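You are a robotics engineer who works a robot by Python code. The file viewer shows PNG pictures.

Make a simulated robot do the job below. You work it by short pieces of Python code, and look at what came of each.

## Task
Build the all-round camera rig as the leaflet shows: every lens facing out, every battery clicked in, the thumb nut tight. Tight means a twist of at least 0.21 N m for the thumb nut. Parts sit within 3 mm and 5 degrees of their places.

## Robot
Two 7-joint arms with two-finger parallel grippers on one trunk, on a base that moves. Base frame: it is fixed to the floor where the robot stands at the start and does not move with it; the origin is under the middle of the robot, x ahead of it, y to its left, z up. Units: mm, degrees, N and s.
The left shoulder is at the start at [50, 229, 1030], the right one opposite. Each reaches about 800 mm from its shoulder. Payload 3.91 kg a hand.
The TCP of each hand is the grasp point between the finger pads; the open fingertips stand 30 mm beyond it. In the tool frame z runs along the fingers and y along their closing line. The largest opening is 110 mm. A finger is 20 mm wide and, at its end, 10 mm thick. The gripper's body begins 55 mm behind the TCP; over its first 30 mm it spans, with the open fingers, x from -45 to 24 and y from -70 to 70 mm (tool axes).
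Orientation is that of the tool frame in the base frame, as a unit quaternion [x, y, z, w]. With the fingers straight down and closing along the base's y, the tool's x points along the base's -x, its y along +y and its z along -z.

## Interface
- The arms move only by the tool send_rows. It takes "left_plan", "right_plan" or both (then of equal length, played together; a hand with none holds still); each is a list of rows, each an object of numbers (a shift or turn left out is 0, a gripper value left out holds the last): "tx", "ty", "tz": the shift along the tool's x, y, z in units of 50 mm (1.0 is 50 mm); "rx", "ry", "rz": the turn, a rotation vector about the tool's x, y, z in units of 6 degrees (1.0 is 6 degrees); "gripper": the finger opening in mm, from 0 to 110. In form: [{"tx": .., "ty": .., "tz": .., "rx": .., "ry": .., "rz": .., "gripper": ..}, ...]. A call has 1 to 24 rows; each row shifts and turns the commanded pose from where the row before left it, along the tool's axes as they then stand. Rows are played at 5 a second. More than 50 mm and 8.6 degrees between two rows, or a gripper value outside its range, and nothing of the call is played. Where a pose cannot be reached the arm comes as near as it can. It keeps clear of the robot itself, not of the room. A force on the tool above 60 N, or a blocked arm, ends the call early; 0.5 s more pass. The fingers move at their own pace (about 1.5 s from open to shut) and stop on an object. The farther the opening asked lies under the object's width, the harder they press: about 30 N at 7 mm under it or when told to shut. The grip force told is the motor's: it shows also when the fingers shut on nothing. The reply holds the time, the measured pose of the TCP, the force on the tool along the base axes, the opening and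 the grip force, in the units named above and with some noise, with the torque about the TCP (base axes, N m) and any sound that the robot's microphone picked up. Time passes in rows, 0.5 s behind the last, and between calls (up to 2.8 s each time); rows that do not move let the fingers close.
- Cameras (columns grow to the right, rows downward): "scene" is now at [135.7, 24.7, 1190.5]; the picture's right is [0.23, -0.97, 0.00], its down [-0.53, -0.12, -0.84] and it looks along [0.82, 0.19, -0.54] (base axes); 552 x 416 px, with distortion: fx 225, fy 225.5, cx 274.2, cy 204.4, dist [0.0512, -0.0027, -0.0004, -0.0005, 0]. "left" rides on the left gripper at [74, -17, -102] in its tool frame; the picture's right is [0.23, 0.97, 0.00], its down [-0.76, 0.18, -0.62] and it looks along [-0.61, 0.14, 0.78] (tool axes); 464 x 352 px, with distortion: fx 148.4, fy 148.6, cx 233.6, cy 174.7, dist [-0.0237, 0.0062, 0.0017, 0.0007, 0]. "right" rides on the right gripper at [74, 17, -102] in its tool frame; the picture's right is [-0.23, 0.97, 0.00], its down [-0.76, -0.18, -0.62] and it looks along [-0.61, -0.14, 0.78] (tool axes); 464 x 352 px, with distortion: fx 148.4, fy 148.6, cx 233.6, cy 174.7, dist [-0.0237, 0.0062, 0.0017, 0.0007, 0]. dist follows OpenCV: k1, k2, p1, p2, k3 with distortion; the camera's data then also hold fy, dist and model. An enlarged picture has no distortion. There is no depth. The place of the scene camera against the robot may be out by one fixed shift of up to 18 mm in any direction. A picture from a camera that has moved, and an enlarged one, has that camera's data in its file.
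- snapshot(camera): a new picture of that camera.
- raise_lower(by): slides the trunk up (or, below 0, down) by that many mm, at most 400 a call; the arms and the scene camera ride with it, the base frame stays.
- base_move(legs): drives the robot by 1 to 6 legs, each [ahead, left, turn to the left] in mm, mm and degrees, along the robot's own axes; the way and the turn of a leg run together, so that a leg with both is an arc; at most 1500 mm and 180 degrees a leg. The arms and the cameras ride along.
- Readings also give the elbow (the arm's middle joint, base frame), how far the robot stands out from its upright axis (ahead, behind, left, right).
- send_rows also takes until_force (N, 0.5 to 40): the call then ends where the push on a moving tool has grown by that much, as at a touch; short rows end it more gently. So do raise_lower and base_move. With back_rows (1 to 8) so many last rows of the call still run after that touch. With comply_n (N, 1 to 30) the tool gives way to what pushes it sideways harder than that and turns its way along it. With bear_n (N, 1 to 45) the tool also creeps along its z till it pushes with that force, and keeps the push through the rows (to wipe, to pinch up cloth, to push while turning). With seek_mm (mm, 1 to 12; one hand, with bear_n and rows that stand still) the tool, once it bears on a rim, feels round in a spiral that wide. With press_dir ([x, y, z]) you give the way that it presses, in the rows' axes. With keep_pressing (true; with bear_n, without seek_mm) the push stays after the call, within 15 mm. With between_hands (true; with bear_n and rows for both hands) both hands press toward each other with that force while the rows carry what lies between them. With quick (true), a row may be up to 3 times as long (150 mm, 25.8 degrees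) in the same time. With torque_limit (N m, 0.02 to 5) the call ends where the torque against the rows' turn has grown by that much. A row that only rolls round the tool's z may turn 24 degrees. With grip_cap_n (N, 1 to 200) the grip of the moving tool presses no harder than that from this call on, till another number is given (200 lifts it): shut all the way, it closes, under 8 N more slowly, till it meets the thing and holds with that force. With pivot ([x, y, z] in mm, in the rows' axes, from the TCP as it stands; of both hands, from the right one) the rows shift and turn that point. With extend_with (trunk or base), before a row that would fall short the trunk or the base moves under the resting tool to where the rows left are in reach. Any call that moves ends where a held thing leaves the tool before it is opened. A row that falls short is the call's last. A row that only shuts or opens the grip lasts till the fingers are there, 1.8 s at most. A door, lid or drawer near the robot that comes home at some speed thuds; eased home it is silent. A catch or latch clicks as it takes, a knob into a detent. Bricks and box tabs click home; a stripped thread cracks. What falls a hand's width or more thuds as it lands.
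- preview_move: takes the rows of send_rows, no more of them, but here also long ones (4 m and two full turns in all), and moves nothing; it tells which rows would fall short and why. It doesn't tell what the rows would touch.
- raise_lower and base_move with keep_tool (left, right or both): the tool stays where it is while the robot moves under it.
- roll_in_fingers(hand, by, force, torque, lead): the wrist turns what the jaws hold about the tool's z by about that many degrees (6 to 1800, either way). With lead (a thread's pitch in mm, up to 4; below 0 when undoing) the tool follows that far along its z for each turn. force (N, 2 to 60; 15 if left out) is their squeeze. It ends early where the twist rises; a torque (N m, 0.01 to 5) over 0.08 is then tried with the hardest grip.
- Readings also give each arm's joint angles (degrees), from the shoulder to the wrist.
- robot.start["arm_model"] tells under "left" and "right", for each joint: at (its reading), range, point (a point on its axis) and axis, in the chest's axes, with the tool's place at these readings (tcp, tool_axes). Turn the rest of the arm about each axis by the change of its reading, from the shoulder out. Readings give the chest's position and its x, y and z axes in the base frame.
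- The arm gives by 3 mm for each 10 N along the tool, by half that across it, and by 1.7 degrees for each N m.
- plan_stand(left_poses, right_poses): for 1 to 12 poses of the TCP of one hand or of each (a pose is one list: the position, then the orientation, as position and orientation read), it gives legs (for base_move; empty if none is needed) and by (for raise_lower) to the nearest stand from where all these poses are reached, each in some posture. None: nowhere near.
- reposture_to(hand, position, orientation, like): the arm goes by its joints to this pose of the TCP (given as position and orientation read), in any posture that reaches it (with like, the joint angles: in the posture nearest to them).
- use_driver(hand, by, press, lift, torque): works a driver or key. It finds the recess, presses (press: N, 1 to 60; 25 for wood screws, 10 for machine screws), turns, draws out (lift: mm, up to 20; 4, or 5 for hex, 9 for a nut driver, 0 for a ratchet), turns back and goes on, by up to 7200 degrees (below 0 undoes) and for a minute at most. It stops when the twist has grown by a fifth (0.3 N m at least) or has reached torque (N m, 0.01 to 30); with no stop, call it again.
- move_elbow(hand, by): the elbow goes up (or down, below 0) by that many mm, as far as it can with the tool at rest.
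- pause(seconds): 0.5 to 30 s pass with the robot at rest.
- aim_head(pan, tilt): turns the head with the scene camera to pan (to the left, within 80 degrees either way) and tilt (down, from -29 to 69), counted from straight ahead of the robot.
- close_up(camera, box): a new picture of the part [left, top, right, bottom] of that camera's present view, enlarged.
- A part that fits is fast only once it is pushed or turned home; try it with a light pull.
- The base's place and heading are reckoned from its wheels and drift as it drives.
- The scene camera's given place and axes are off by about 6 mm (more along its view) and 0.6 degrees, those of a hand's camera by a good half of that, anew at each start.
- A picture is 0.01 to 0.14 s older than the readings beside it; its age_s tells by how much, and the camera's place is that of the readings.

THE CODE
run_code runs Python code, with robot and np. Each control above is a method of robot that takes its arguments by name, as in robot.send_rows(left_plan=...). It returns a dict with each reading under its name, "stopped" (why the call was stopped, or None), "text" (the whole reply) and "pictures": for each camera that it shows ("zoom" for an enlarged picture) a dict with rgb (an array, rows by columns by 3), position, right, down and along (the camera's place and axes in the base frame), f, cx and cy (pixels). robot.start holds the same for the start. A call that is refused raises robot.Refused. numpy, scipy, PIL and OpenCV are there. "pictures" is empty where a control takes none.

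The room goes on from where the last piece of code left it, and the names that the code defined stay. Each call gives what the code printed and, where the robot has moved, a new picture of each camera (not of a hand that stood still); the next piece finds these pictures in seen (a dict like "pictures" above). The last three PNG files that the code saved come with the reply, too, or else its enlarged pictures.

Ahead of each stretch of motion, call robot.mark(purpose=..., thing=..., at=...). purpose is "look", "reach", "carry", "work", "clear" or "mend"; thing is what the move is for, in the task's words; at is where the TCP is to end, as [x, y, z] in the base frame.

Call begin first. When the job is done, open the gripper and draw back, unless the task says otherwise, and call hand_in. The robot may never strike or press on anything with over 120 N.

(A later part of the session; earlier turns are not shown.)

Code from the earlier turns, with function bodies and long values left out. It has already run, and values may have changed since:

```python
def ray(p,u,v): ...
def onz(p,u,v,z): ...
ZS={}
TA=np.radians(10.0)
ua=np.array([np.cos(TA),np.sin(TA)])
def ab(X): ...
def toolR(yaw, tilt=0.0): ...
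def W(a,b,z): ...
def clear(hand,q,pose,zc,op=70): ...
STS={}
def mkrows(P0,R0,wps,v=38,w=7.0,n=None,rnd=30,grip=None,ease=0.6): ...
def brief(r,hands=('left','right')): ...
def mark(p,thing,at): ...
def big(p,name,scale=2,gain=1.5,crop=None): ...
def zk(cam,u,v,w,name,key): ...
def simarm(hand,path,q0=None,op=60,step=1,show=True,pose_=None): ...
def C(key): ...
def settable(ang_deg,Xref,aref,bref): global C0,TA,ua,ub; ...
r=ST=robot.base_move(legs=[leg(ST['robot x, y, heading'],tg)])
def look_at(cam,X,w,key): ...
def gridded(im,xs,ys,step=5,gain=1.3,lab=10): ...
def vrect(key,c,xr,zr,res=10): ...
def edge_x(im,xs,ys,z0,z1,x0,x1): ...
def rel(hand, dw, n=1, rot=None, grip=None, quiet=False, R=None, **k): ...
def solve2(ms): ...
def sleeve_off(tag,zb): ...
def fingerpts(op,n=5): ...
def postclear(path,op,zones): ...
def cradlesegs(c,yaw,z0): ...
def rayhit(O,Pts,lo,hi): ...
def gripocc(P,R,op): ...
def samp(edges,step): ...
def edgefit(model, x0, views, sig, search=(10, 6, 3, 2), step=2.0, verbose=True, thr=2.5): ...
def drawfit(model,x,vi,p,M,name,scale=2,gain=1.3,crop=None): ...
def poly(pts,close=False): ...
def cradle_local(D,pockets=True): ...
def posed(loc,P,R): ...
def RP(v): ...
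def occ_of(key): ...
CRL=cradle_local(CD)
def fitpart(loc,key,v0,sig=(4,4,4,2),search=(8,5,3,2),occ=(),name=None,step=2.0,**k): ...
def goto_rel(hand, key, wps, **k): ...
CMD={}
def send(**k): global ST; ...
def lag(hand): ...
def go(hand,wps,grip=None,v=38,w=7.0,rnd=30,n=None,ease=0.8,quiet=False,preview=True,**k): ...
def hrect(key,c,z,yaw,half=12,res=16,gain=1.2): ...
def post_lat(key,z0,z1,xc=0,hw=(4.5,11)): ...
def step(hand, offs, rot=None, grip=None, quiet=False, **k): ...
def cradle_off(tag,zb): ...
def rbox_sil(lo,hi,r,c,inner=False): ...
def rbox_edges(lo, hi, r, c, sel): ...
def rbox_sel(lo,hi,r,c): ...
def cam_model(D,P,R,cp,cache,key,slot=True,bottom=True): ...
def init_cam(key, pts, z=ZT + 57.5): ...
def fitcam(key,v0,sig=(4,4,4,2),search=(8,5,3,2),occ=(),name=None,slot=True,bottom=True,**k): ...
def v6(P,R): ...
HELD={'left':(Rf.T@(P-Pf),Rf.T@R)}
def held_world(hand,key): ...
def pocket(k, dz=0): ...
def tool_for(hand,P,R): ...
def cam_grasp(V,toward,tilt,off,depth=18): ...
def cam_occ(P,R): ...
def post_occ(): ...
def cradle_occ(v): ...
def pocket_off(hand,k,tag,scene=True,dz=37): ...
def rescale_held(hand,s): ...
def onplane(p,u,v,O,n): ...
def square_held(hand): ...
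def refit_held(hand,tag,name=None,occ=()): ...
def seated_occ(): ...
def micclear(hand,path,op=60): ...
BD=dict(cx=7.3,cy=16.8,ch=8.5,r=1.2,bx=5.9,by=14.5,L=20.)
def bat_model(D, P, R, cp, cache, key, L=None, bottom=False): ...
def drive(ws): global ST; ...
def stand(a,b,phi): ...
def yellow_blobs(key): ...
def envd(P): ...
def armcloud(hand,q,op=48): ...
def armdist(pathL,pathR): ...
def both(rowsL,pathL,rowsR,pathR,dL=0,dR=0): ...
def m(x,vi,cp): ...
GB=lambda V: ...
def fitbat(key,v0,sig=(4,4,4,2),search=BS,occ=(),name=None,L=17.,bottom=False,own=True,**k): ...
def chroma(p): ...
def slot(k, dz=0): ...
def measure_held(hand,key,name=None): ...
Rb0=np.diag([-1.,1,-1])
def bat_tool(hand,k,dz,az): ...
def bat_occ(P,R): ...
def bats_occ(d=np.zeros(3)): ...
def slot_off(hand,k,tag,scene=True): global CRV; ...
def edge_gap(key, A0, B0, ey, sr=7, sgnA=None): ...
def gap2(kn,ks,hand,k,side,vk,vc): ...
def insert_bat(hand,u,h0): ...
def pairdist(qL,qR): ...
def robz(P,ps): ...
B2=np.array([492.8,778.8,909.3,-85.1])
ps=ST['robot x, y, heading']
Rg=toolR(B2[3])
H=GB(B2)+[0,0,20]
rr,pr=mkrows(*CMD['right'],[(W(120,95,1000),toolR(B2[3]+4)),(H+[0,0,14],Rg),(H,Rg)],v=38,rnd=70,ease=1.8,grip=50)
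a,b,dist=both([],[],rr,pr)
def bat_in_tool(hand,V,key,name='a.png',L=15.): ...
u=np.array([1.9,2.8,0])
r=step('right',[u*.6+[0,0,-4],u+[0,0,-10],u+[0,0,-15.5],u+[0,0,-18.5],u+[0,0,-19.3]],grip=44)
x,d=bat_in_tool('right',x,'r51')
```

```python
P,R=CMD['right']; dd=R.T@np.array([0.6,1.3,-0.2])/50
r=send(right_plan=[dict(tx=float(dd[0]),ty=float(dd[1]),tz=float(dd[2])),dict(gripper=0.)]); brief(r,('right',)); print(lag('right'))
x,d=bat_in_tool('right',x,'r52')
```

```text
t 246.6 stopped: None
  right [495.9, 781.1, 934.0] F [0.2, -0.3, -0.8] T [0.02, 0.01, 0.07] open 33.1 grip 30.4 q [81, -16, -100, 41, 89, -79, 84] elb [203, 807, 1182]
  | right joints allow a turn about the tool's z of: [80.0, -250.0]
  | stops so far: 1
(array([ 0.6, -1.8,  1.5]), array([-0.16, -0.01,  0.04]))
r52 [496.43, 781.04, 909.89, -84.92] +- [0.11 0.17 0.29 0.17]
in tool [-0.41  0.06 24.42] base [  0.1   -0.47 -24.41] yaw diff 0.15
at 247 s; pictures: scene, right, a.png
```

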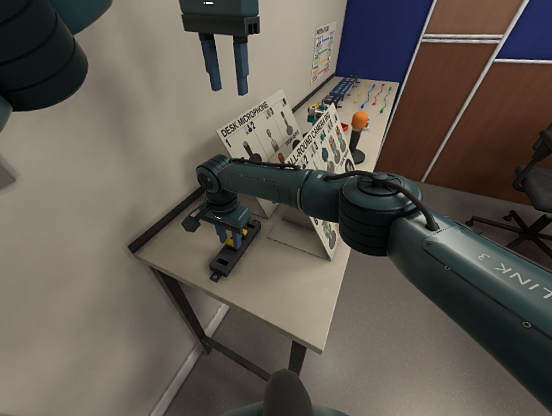

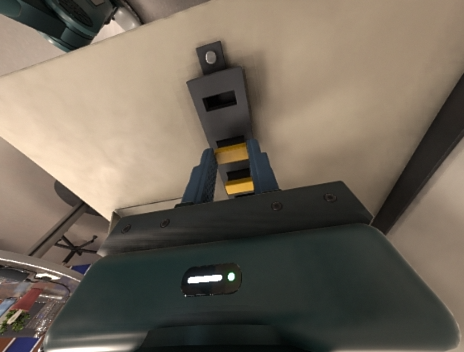

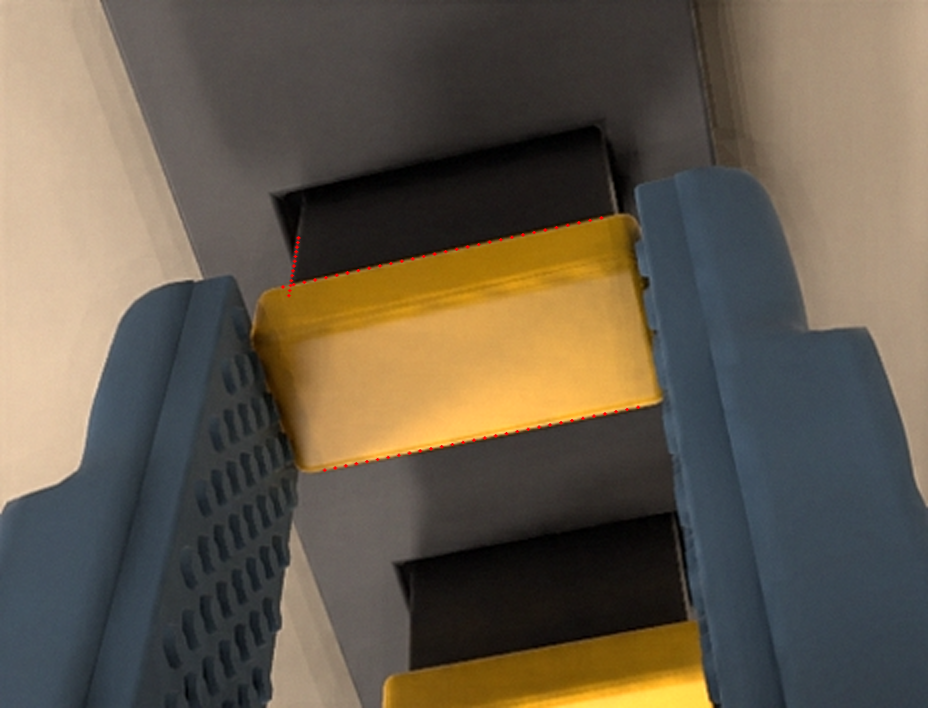

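```python
HELD['right']=(np.array([-0.2,0.1,23.9]),Rb0.copy())
P0,R0=CMD['right']; P0m=P0+[0.3,-1.0,0]
TR=robz([360,-250,1200],ps)
rr,pr=mkrows(P0,R0,[(P0m+[0,0,42],R0),(W(130,95,1020),toolR(B2[3]+4)),(TR,toolR(ps[2]-12))],v=38,rnd=16,ease=2.2)
print([ab(p).round().tolist() for p,_ in pr])
B3=np.array([498.3,733.6,909.6,-85.1]); HL=GB(B3)+[0,0,20]; Rg=toolR(B3[3])
rl,pl=mkrows(*CMD['left'],[(W(292,163,1120),Rg),(HL,Rg)],v=36,rnd=60,ease=1.8,grip=50)
a,b,dist=both(rl,pl,rr,pr,7,0); print(len(a),dist); simarm('left',pl,op=50,step=2); simarm('right',pr,op=33,step=3)
print(robot.preview_move(left_plan=a,right_plan=b)['text'][:200])
```

```text
[[295.0, 112.0, 939.0], [295.0, 112.0, 953.0], [290.0, 112.0, 973.0], [265.0, 110.0, 983.0], [232.0, 106.0, 992.0], [196.0, 102.0, 1002.0], [160.0, 98.0, 1012.0], [126.0, 96.0, 1024.0], [96.0, 100.0, 1046.0], [67.0, 104.0, 1069.0], [38.0, 109.0, 1092.0], [9.0, 113.0, 1114.0], [-20.0, 117.0, 1137.0], [-47.0, 121.0, 1158.0], [-69.0, 124.0, 1175.0], [-85.0, 127.0, 1187.0], [-96.0, 128.0, 1196.0], [-101.0, 129.0, 1200.0]]
20 [54, 45, 34, 33, 45, 69, 90, 105, 111, 118, 118, 140, 168, 193, 216, 243, 262, 273, 278, 280]
left [ 297.4  196.5 1272.6] [ 115    1  -94   31  106 -109    7] 0.0 {'wall': (173, 161), 'leaf1': (136, 285), 'leaf2': (137, 291)} [ 313.  -85. 1359.]
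left [ 296.1  188.3 1235. ] [ 112    8  -94   46  106 -105   14] 0.0 {'wall': (174, 123), 'leaf1': (106, 258), 'leaf2': (115, 258)} [ 351.  -96. 1345.]
left [ 293.8  174.2 1170.3] [107  15 -95  61 105 -97  21] 0.0 {'wall': (176, 87), 'leaf1': (75, 198), 'leaf2': (100, 205)} [ 387. -108. 1318.]
left [ 292.3  164.2 1100.2] [101  19 -98  70 101 -90  25] 0.0 {'wall': (177, 68), 'leaf1': (43, 139), 'leaf2': (66, 154)} [ 406. -114. 1287.]
left [ 292.1  162.1 1029.3] [  95   20 -101   72   97  -83   26] 0.0 {'wall': (177, 64), 'leaf1': (36, 87), 'leaf2': (56, 110)} [ 410. -112. 1254.]
left [292.1 161.6 975.4] [  90   19 -103   71   94  -78   26] 0.0 {'wall': (177, 66), 'leaf1': (40, 62), 'leaf2': (56, 90)} [ 408. -109. 1227.]
left [292.1 161.3 952.3] [  88   19 -104   69   93  -76   25] 0.0 {'wall': (177, 69), 'leaf1': (51, 57), 'leaf2': (56, 83)} [ 405. -107. 1215.]
right [294.6 112.2 939.4] [ 82 -16 -99  43  89 -79  85] 0.0 {'wall': (175, 189), 'leaf1': (74, 61), 'leaf2': (105, 118)} [   4.   60. 1185.]
right [264.8 109.8 982.8] [ 87  -7 -97  60  91 -82  91] 0.0 {'wall': (205, 219), 'leaf1': (48, 58), 'leaf2': (109, 147)} [ -33.   93. 1212.]
right [ 160.5   98.3 1011.6] [ 91  14 -97  92  91 -84 100] 0.0 {'wall': (308, 323), 'leaf1': (57, 69), 'leaf2': (169, 234)} [-135.  140. 1235.]
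right [  67.1  104.3 1069. ] [ 97  32 -93 110  96 -88  97] 0.0 {'wall': (399, 417), 'leaf1': (66, 141), 'leaf2': (254, 327)} [-231.  146. 1265.]
right [ -20.4  117.3 1137. ] [104  48 -88 118 104 -97  86] 0.0 {'wall': (484, 504), 'leaf1': (149, 238), 'leaf2': (348, 423)} [-318.  123. 1287.]
right [ -85.2  126.9 1187.4] [ 110   59  -84  118  111 -105   76] 0.0 {'wall': (548, 569), 'leaf1': (225, 315), 'leaf2': (422, 498)} [-372.   94. 1293.]
right [-101.4  129.3 1200. ] [ 111   61  -83  118  112 -107   73] 0.0 {'wall': (564, 585), 'leaf1': (244, 334), 'leaf2': (441, 517)} [-383.   87. 1294.]
every row is in reach
at 247 s; pictures: scene
```

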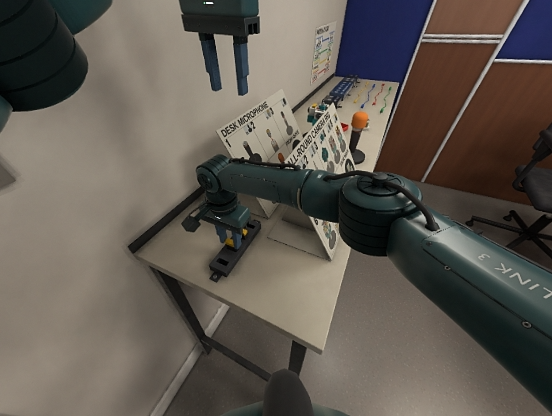

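```python
s=STS['S3'][1]; p=C('S3')
# wall switch as seen from the last stop (full scene picture, pixel 55,122)
q=dict(p); q.update(f=225,fy=225.5,cx=274.2,cy=204.4,dist=[0.0512,-0.0027,-0.0004,-0.0005,0])
o,dr=ray(q,55,122); t=(542-ab(o)[0])/(dr[:2]@ua); print('switch',ab(o+t*dr))
mark('carry','battery',TR)
r=send(left_plan=a,right_plan=b); brief(r); print(lag('left'), ab(r['left_elbow']))
x,d=bat_in_tool('left',B3,'l53')
```

```text
switch [ 542.  -118.1 1180. ]
t 251.1 stopped: None
  left [499.9, 733.7, 953.3] F [-0.2, 0.1, 0.2] T [0.0, 0.01, -0.04] open 50.0 grip 0.0 q [88, 19, -104, 69, 93, -76, 25] elb [581, 1014, 1216]
  right [103.4, 720.4, 1200.1] F [-0.3, -0.3, -0.5] T [0.0, -0.01, -0.04] open 33.1 grip 29.8 q [112, 61, -84, 118, 112, -106, 73] elb [-182, 736, 1295]
  | left joints allow a turn about the tool's z of: [190.0, -150.0]
  | right joints allow a turn about the tool's z of: [100.0, -240.0]
  | stops so far: 1
(array([1.6, 0.1, 1. ]), array([-0.16, -0.01, -0.12])) [ 404.7 -108.6 1216.5]
l53 [498.15, 735.39, 910.29, -85.15] +- [0.05 0.1  0.22 0.17]
in tool [ 1.69 -0.65 43.49] base [ -0.8    1.52 -43.49] yaw diff 0.02
at 251 s; pictures: scene, right, left, a.png
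```

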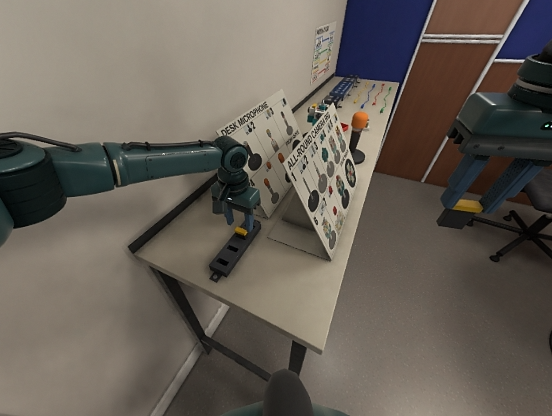

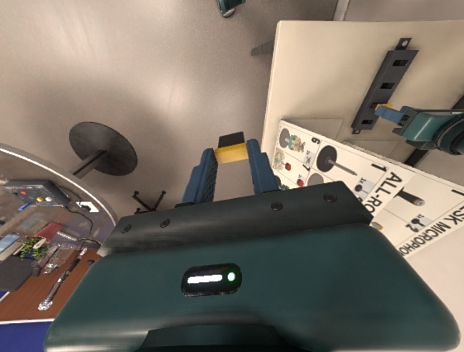

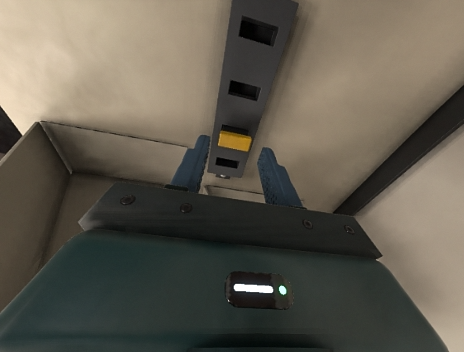

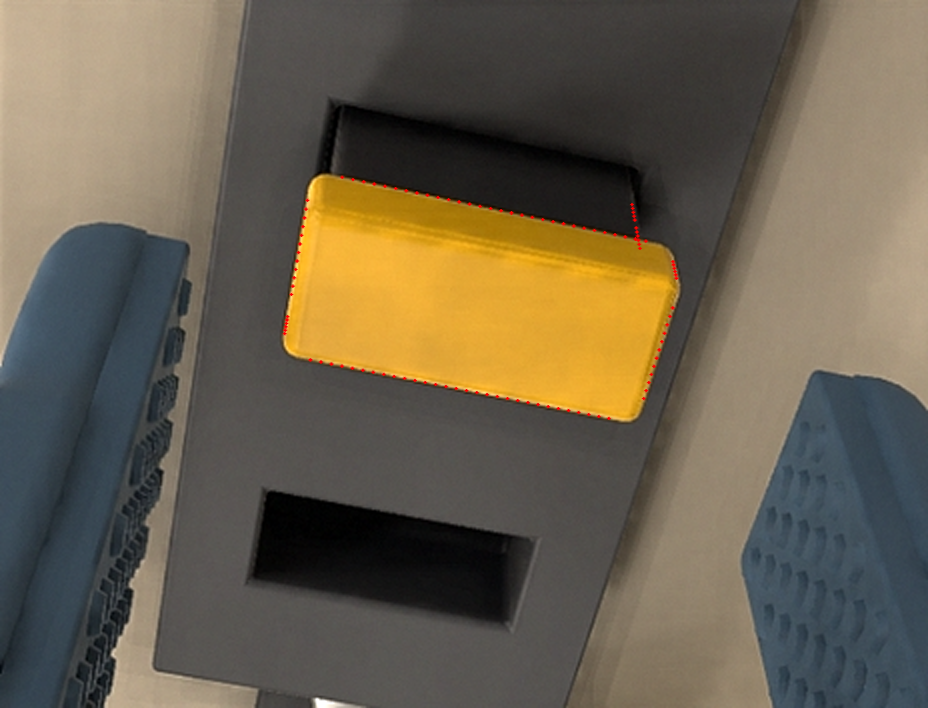

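```python
u=np.array([-0.4,1.8,0])
mark('reach','battery',CMD['left'][0]+u+[0,0,-20])
r=step('left',[u*.6+[0,0,-4],u+[0,0,-10],u+[0,0,-15.5],u+[0,0,-19],u+[0,0,-20.2]],grip=44)
x,d=bat_in_tool('left',x,'l54')
if np.abs(d[:2]).max()<1.8 and 22<-d[2]<24.6:
    P,R=CMD['left']; dd=R.T@np.array([d[0]*.6,d[1]*.8,(d[2]+23.3)*.8])/50
    r=send(left_plan=[dict(tx=float(dd[0]),ty=float(dd[1]),tz=float(dd[2])),dict(gripper=0.)]); brief(r,('left',)); print(lag('left'))
    x,d=bat_in_tool('left',x,'l55')
```

```text
t 252.4 stopped: None
  left [497.4, 734.5, 934.4] F [0.6, 0.3, -0.4] T [-0.01, 0.02, 0.02] open 44.0 grip 0.0 q [86, 18, -104, 68, 92, -74, 25] elb [576, 1011, 1205]
  | left joints allow a turn about the tool's z of: [190.0, -150.0]
  | stops so far: 1
  lag [-0.5 -0.9  2.3] [-0.16 -0.01 -0.12]
l54 [498.57, 735.98, 910.47, -85.12] +- [0.04 0.09 0.17 0.16]
in tool [ 0.69  1.   23.18] base [  0.95   0.74 -23.18] yaw diff 0.08
t 253.2 stopped: None
  left [499.0, 734.4, 933.4] F [-0.1, -0.2, 0.8] T [0.02, -0.03, 0.03] open 32.8 grip 30.0 q [86, 18, -104, 68, 92, -74, 25] elb [578, 1012, 1207]
  | left joints allow a turn about the tool's z of: [190.0, -150.0]
  | stops so far: 1
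(array([ 0.5, -1.6,  1.2]), array([-0.16, -0.01, -0.12]))
l55 [499.06, 735.55, 910.31, -85.0] +- [0.13 0.15 0.27 0.16]
in tool [ 1.31  0.04 23.27] base [ -0.07   1.24 -23.27] yaw diff 0.16
at 253 s; pictures: scene, left, a.png
```

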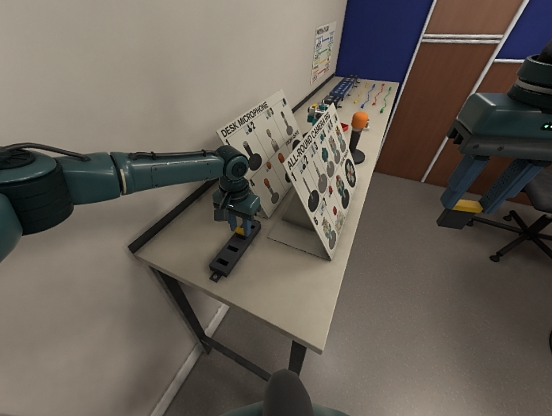

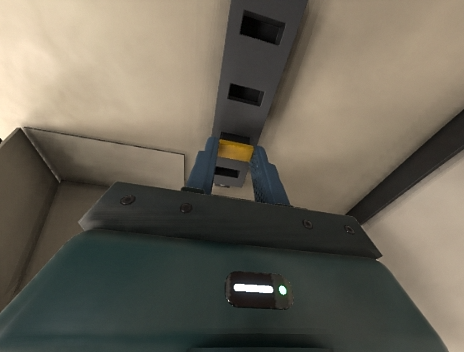

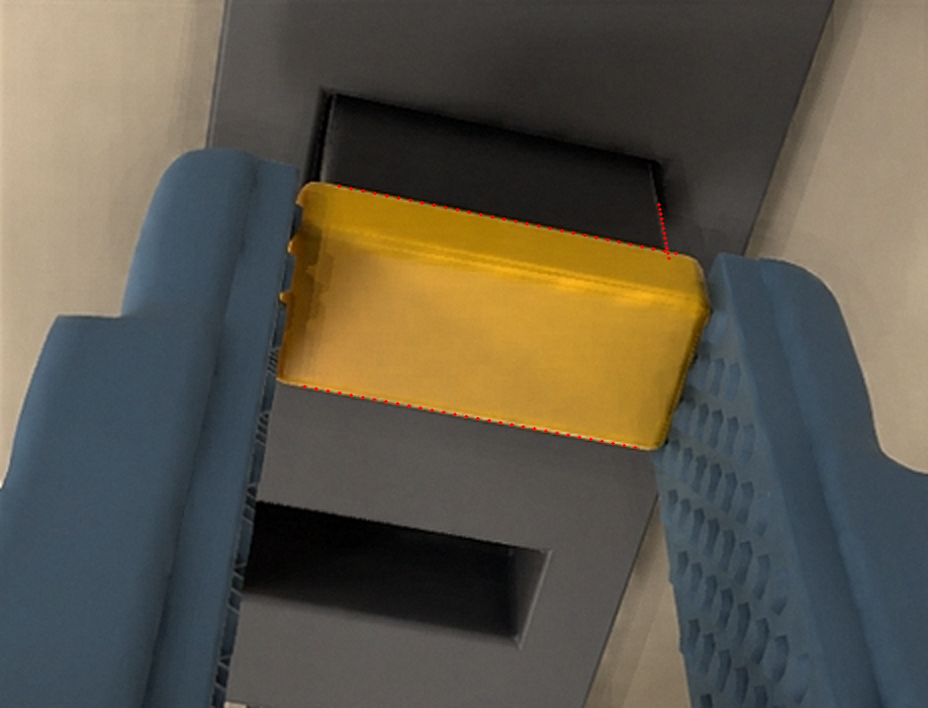

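```python
HELD['left']=(np.array([1.1,0.0,23.3]),Rb0.copy())
P0,R0=CMD['left']; TL2=robz([515,20,1229],ps)
rl,pl=mkrows(P0,R0,[(P0+[0.2,-0.8,50],R0),(W(288,164,1185),R0),(TL2,R0)],v=35,rnd=30,ease=2.0)
qL=simarm('left',pl,op=33,step=2); pv=robot.preview_move(left_plan=rl)['text']; assert 'every row is in reach' in pv
mark('carry','battery',TL2)
r=send(left_plan=rl); brief(r); print(ab(r['left_elbow']))
```

```text
left [292.6 159.1 939. ] [  86   19 -104   69   92  -75   25] 0.0 {'wall': (177, 68), 'leaf1': (58, 58), 'leaf2': (58, 80)} [ 406. -108. 1208.]
left [292.6 159.6 972.8] [  90   19 -103   71   94  -78   26] 0.0 {'wall': (177, 65), 'leaf1': (42, 62), 'leaf2': (58, 90)} [ 409. -110. 1225.]
left [ 291.5  160.9 1033.8] [  95   20 -100   72   97  -84   26] 0.0 {'wall': (178, 63), 'leaf1': (36, 90), 'leaf2': (57, 114)} [ 411. -113. 1255.]
left [ 289.9  162.3 1101.5] [101  19 -97  71 101 -90  25] 0.0 {'wall': (180, 67), 'leaf1': (42, 139), 'leaf2': (69, 157)} [ 407. -115. 1286.]
left [ 286.6  163.6 1169. ] [107  17 -95  66 105 -97  24] 0.0 {'wall': (183, 79), 'leaf1': (79, 196), 'leaf2': (111, 211)} [ 395. -114. 1317.]
left [ 243.9  162.4 1209.4] [ 111   12  -92   64  107 -101   27] 0.0 {'wall': (226, 105), 'leaf1': (65, 220), 'leaf2': (159, 263)} [ 369. -104. 1339.]
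left [ 214.3  161.3 1225.7] [ 112    9  -91   62  109 -102   30] 0.0 {'wall': (255, 123), 'leaf1': (72, 232), 'leaf2': (189, 292)} [ 351.  -98. 1348.]
left [ 208.3  161.1 1229. ] [ 113    8  -91   62  109 -102   31] 0.0 {'wall': (261, 127), 'leaf1': (75, 235), 'leaf2': (195, 298)} [ 347.  -96. 1350.]
t 256.2 stopped: None
  left [416.7, 722.7, 1231.3] F [-0.1, -0.4, -0.5] T [0.0, 0.01, 0.02] open 32.8 grip 30.2 q [112, 8, -90, 61, 108, -102, 30] elb [523, 998, 1349]
  right [103.3, 720.4, 1199.9] F [0.1, -0.1, -0.4] T [0.0, -0.01, -0.01] open 33.1 grip 30.1 q [112, 61, -84, 118, 112, -106, 73] elb [-184, 735, 1295]
  | left joints allow a turn about the tool's z of: [200.0, -150.0]
  | stops so far: 1
[ 345.3  -98.6 1348.6]
at 256 s; pictures: scene, left
```

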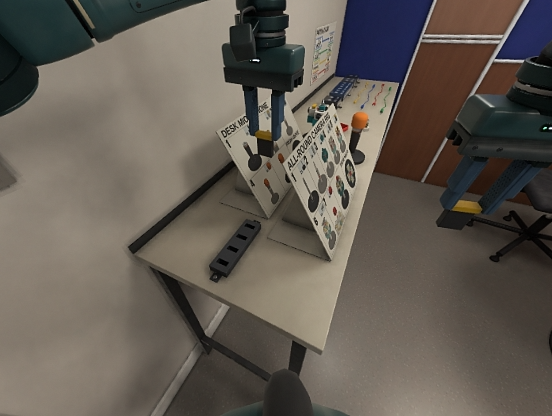

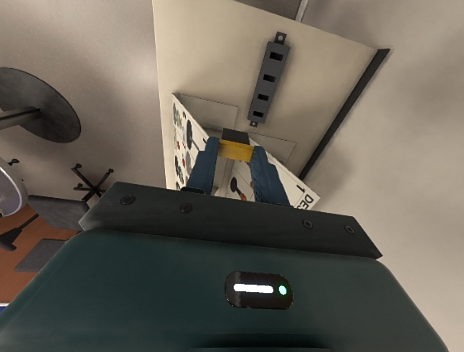

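```python
z=zk('right',295,150,70,None,'lf_r'); big(z,'a.png',gain=1.2)
z=zk('scene',328,215,92,None,'lf_s'); big(z,'b.png',gain=1.4)
import os; print([f for f in os.listdir('.') if not f.endswith('_zoom.png')][:80])
```

```text
['now.json', '.link', '.new', 'a.png', '.mark', 'c.png', '.shown', 'printed.txt', 'left.png', 'pics', 'o.png', 'b.png', 'right.png']
at 256 s; pictures: a.png, b.png
```

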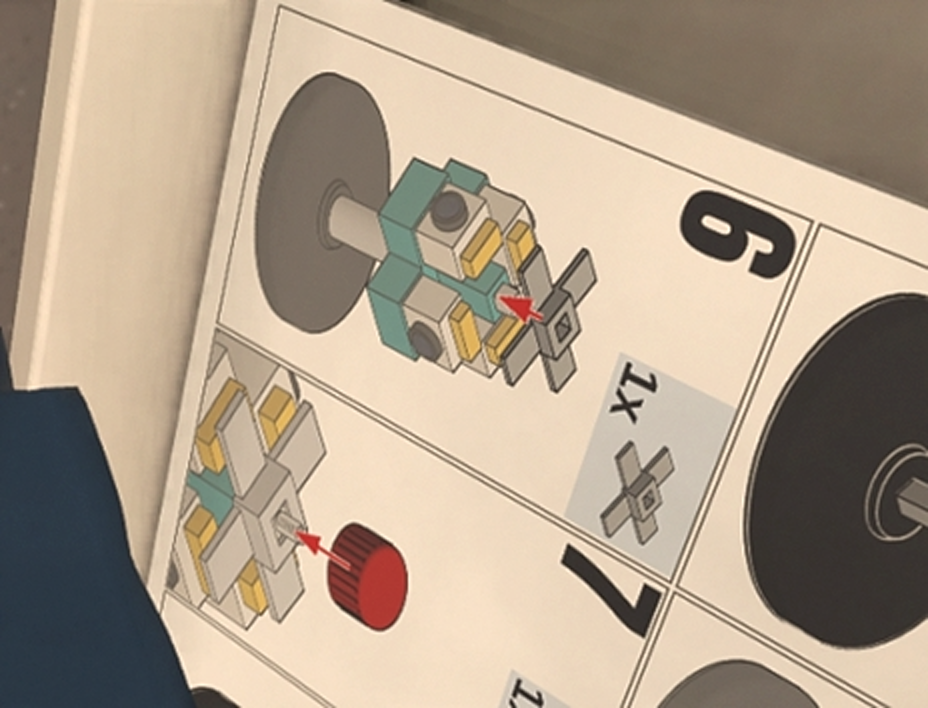

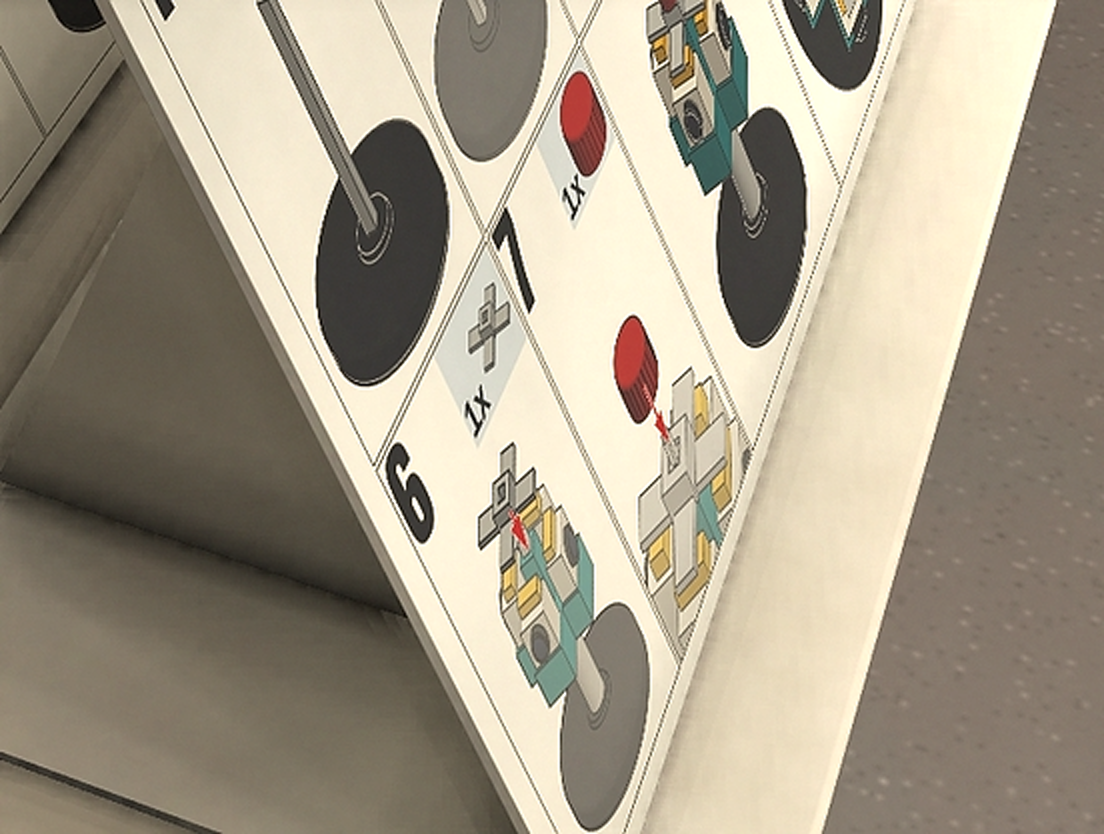

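```python
ps=ST['robot x, y, heading']; zc=ST['chest position'][2]
qL=np.array(ST['left_joint angles']); qR=np.array(ST['right_joint angles'])
route=[stand(-205,-250,42),stand(-350,-60,70),stand(-390,720,85),stand(-275,972,88.5)]
w=[ps]+route; mn={}
for i in range(len(w)-1):
    for s in np.linspace(0,1,8)[1:]:
        p=np.array(w[i])*(1-s)+np.array(w[i+1])*s
        for h,q in (('left',qL),('right',qR)):
            for k,v in clear(h,q,p,zc,33)[0].items(): mn[(i,h,k)]=min(mn.get((i,h,k),999),*v)
print({k:v for k,v in mn.items() if v<150}); assert min(mn.values())>60
mark('carry','batteries',robz([515,20,1229],route[-1]))
r=drive(route)
z1=zk('left',285,105,100,'a.png','L5'); z2=zk('scene',225,218,92,'b.png','S5')
```

```text
{(0, 'left', 'wall'): 144, (0, 'left', 'leaf1'): 75, (1, 'left', 'leaf1'): 98, (2, 'left', 'leaf1'): 71, (3, 'left', 'leaf1'): 144}
[[-58.5, -184.5, 18.0], [-14.1, -241.0, 28.0], [130.1, -772.4, 15.0], [129.1, -245.1, 3.5]]
t 270.4 stopped: None
  left [541.5, -93.2, 1229.0] F [0.8, 0.2, 0.9] T [-0.02, -0.02, 0.0] open 32.8 grip 30.1 q [112, 8, -90, 61, 108, -102, 30] elb [340, 120, 1348]
  right [410.4, -378.3, 1199.7] F [-0.7, 0.0, -0.7] T [-0.02, 0.05, -0.01] open 33.1 grip 30.3 q [112, 61, -84, 118, 112, -106, 73] elb [278, -634, 1299]
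  | stops so far: 1
at [25.7, -157.3, 5.4] [-275.4  995.     0. ] phi 89.1
at 270 s; pictures: scene, right, left, a.png, b.png
```

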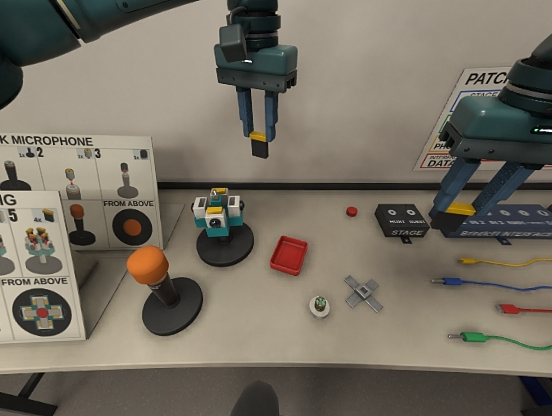

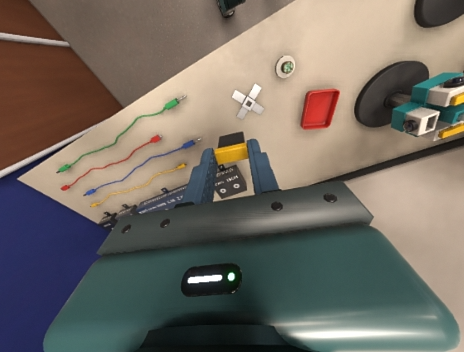

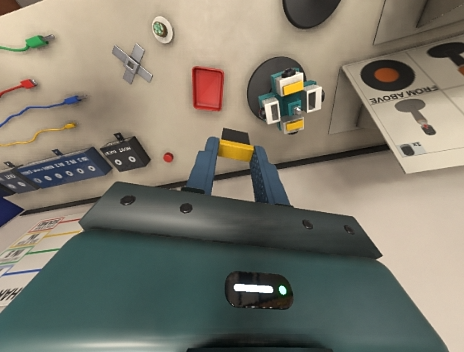

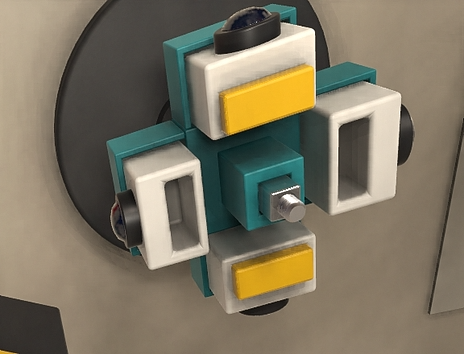

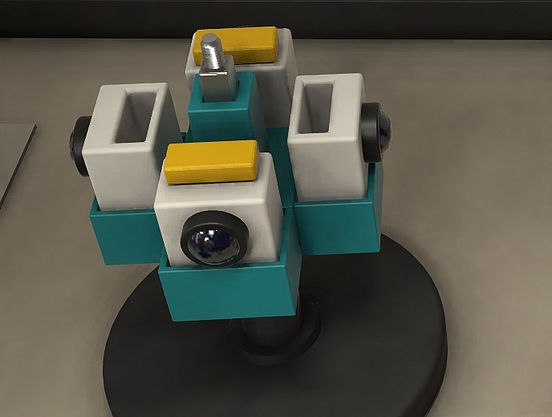

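```python
tip=onz(C('L5'),295,212,1057.5); CRV=np.array([tip[0],tip[1],957.8,10.])
for i in range(2): CRV=fitpart(CRL,'L5',CRV,sig=(5,5,1,5),search=(14,10,6,3,2),occ=post_occ()+seated_occ()+bats_occ(),verbose=False)
vs=fitpart(CRL,'S5',CRV,sig=(5,5,3,5),search=(14,10,6,3,2),occ=post_occ()+seated_occ()+bats_occ(),verbose=False)
assert np.abs(vs-CRV).max()<7
settable(CRV[3]-3.8,CRV,289,865); ps=ST['robot x, y, heading']; print(ab(ps[:2]),ps[2]-np.degrees(TA)+90)
tg=stand(-189,980,90)
mark('carry','batteries',robz([515,20,1229],tg))
r=drive([tg])
look_at('left',CRV[:3]+[0,0,45],110,'L6'); look_at('scene',CRV[:3]+[0,0,45],92,'S6')
CRV=fitpart(CRL,'L6',CRV,sig=(5,5,1,5),search=(14,10,6,3,2),occ=post_occ()+seated_occ()+bats_occ(),name='a.png',verbose=False)
vs=fitpart(CRL,'S6',CRV,sig=(5,5,3,5),search=(14,10,6,3,2),occ=post_occ()+seated_occ()+bats_occ(),verbose=False)
settable(CRV[3]-3.8,CRV,289,865); POST=CRV[:2].copy(); MIC=W(112,772,1050)
hl=measure_held('left','HL2','b.png'); hr=measure_held('right','HR2','c.png')
```

```text
L5 [562.    20.79 958.02   9.13] +- [0.07 0.08 0.31 0.05]
L5 [561.98  20.73 958.16   9.13] +- [0.07 0.08 0.29 0.05]
S5 [559.83  24.45 958.64   9.2 ] +- [0.3  0.15 0.33 0.07]
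[-261.5  992.4    0. ] 90.0679857725273
[[72.5, 12.4, -0.1]]
t 271.9 stopped: None
  left [614.0, -74.3, 1229.8] F [0.2, 0.4, 0.1] T [0.0, 0.02, 0.03] open 32.8 grip 29.9 q [112, 8, -90, 61, 108, -102, 30] elb [415, 140, 1349]
  right [483.2, -358.3, 1200.8] F [0.7, -0.7, 0.3] T [-0.02, -0.01, 0.02] open 33.1 grip 29.8 q [112, 61, -84, 118, 112, -106, 73] elb [348, -613, 1297]
  | stops so far: 1
at [97.0, -138.0, 5.4] [-188.7  979.8    0. ] phi 90.1
L6 [561.99  20.76 958.5    8.97] +- [0.03 0.06 0.29 0.05]
S6 [560.63  24.56 958.18   9.17] +- [0.27 0.15 0.35 0.06]
HL2 [612.19, -73.94, 1206.52, -20.94, -1.47, 0.7] +- [0.21 0.13 0.3  0.2  0.23 0.16]
left cap top [ 1.28  0.58 23.52] tip [ 1.4  -0.65 66.3 ] rot [1.64 0.16 0.51] was [ 1.1  0.  23.3]
HR2 [483.36, -358.55, 1175.61, -6.65, 0.95, -0.18] +- [0.18 0.2  0.33 0.22 0.28 0.1 ]
right cap top [-0.5  -0.24 24.68] tip [-0.41  0.21 67.48] rot [-0.6   0.12 -0.39] was [-0.2  0.1 23.9]
at 272 s; pictures: scene, right, left, a.png, b.png, c.png
```

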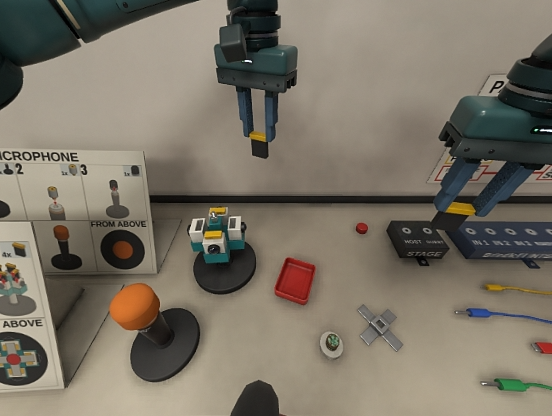

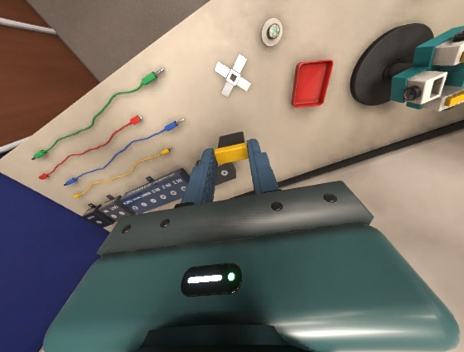

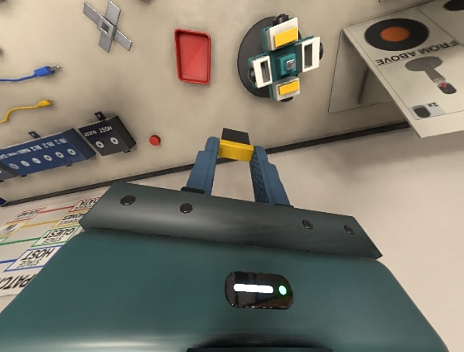

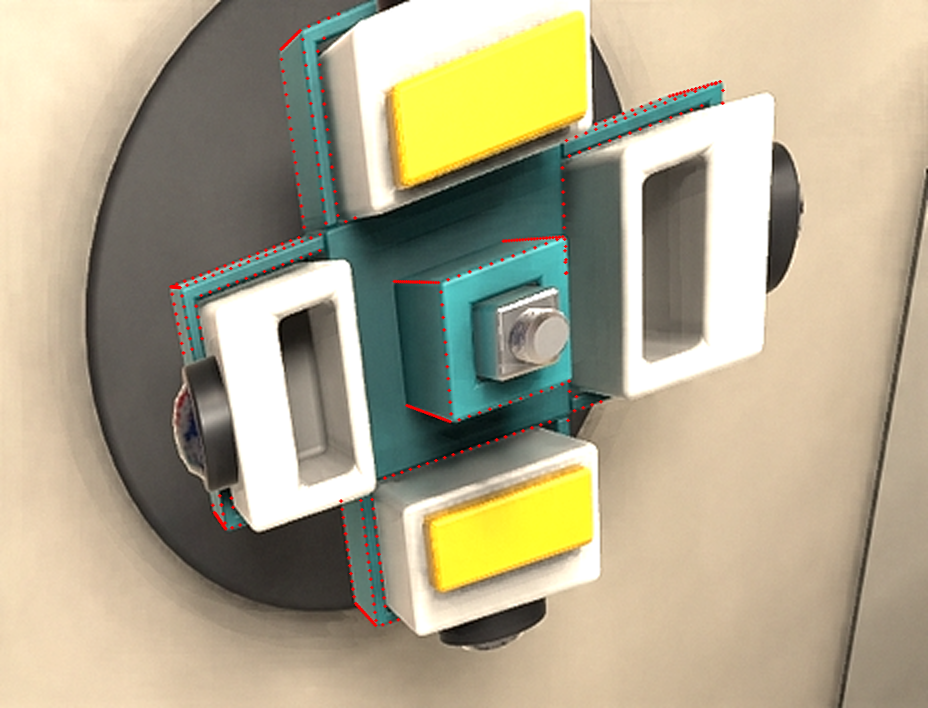

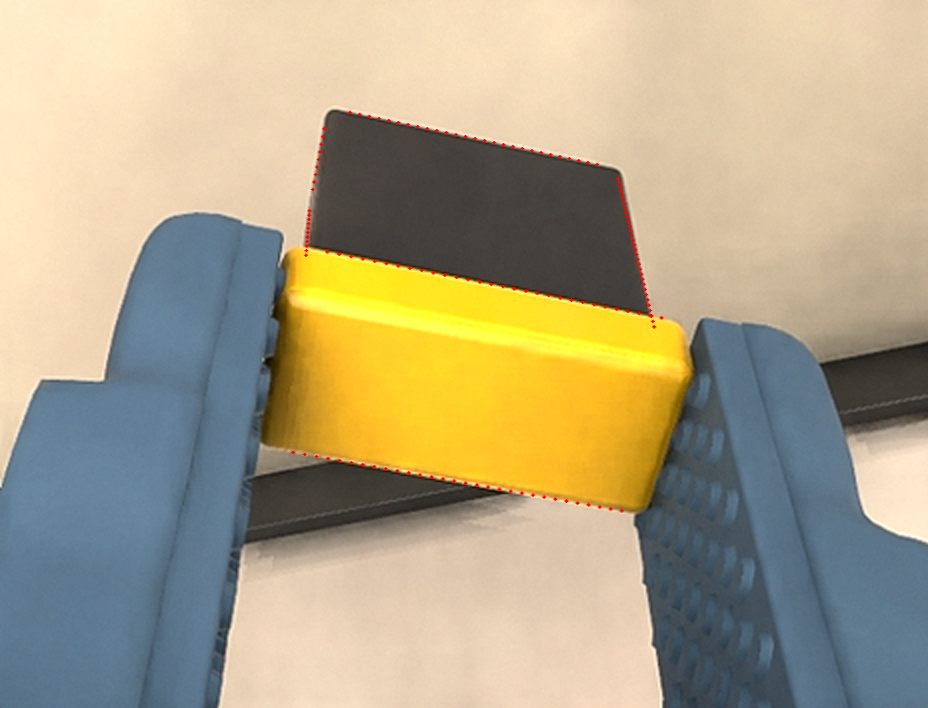

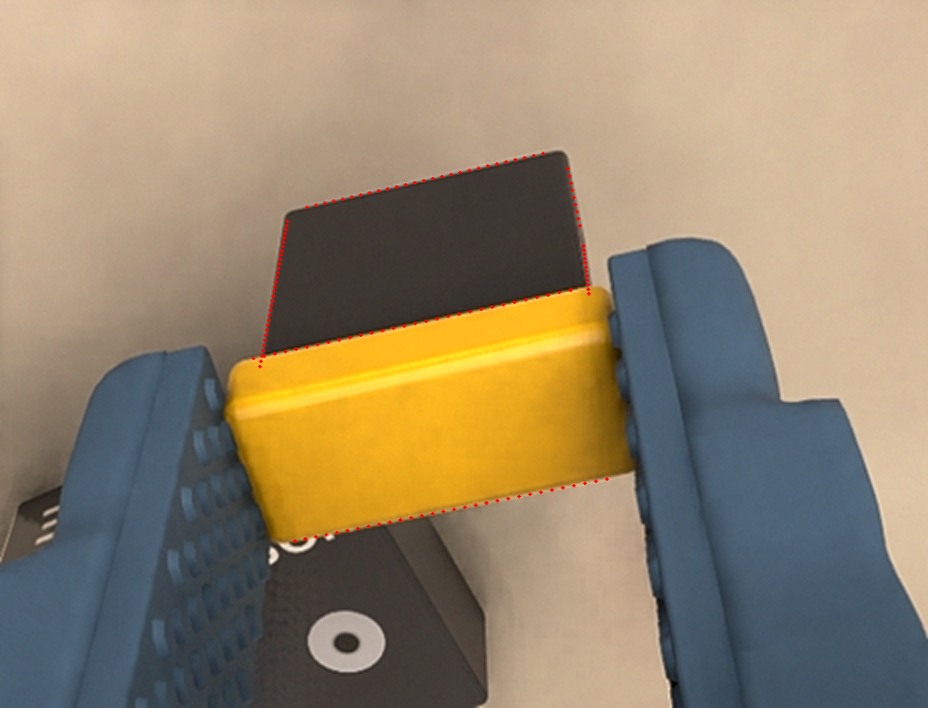

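```python
HELD['left']=(np.array([1.3,-0.2,23.4]),Rb0.copy()); HELD['right']=(np.array([-0.4,0.15,24.6]),Rb0.copy())
CRV=np.array([561.6,21.0,957.8,9.0])
Pt,Rt=bat_tool('left',1,BD['L']+6.5,-90); Pt=Pt+Rt@[0.4,-0.6,0]
rows,path=mkrows(*CMD['left'],[(Pt+[0,0,58],toolR(CRV[3]-84)),(Pt,Rt)],v=32,w=7,rnd=22,ease=2.0); print(len(rows)); simarm('left',path,op=33,step=3)
print([np.round(p-np.r_[CRV[:2],0]).astype(int).tolist() for p,_ in path])
assert 'every row is in reach' in robot.preview_move(left_plan=rows)['text']
mark('carry','battery',bat_tool('left',1,1.5,-90)[0])
r=send(left_plan=rows); brief(r,('left',)); print(lag('left'))
d,vc,vk=slot_off('left',1,'1a')
```

```text
14
left [ 331.1  961.  1227.8] [ 111    7  -90   61  108 -102   28] 0.0 {'wall': (138, 153), 'leaf1': (334, 177), 'leaf2': (253, 260)} [ 149.  732. 1347.]
left [ 320.7  931.  1209.7] [ 110   14  -90   71  106 -101   19] 0.0 {'wall': (141, 163), 'leaf1': (288, 153), 'leaf2': (221, 252)} [ 148.  693. 1337.]
left [ 303.4  881.  1179.5] [106  25 -89  84 104 -99   0] 0.0 {'wall': (154, 181), 'leaf1': (223, 124), 'leaf2': (174, 232)} [ 137.  636. 1316.]
left [ 288.5  837.7 1150.4] [103  34 -89  93 102 -98 -21] 0.0 {'wall': (175, 195), 'leaf1': (163, 110), 'leaf2': (140, 212)} [ 120.  593. 1296.]
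left [ 285.9  830.3 1097.1] [ 98  37 -92  97  97 -93 -26] 0.0 {'wall': (181, 198), 'leaf1': (127, 88), 'leaf2': (116, 177)} [ 118.  582. 1271.]
left [ 285.9  830.3 1090.9] [ 98  37 -92  97  96 -92 -26] 0.0 {'wall': (181, 198), 'leaf1': (124, 85), 'leaf2': (112, 173)} [ 118.  581. 1268.]
[[51, -92, 1228], [48, -86, 1224], [44, -76, 1218], [38, -63, 1210], [31, -47, 1200], [23, -31, 1190], [16, -15, 1179], [9, 1, 1169], [2, 17, 1159], [-3, 27, 1150], [-6, 34, 1128], [-6, 34, 1110], [-6, 34, 1097], [-6, 34, 1091]]
t 275.1 stopped: None
  left [557.0, 56.2, 1089.8] F [0.6, -0.4, 0.2] T [-0.04, 0.03, -0.04] open 32.8 grip 29.8 q [97, 38, -91, 98, 96, -92, -27] elb [364, 288, 1264]
  | left joints allow a turn about the tool's z of: [140.0, -200.0]
  | stops so far: 1
(array([ 1.2,  1.1, -1.1]), array([0.  , 0.  , 0.08]))
w1a [ 5.6160e+02  2.1940e+01  9.5786e+02  9.2500e+00  4.0000e-02 -7.0000e-02] +- [0.1  0.11 0.3  0.08 0.17 0.13]
 by cradle: tip radial,tang,z over camera top [ 0.21 -1.    5.09] rot [ 1.000e-02  5.000e-02 -9.021e+01]
n1a [555.04, 60.55, 961.89, 99.05, -0.44, 0.17] +- [0.18 0.24 0.21 0.22 0.28 0.2 ]
n1a [556.97, 57.33, 1066.1, -81.03, -0.02, 0.51] +- [0.11 0.07 0.13 0.16 0.14 0.18]
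 by camera, held : radial,tang,z [ 0.11 -0.96  5.04] base [0.92 0.25 5.05] yaw -0.01
 by camera, fit : radial,tang,z [ 0.21 -0.79  5.01] base [0.74 0.33 5.01] yaw -0.07
at 275 s; pictures: scene, left, a.png, b.png, c.png
```

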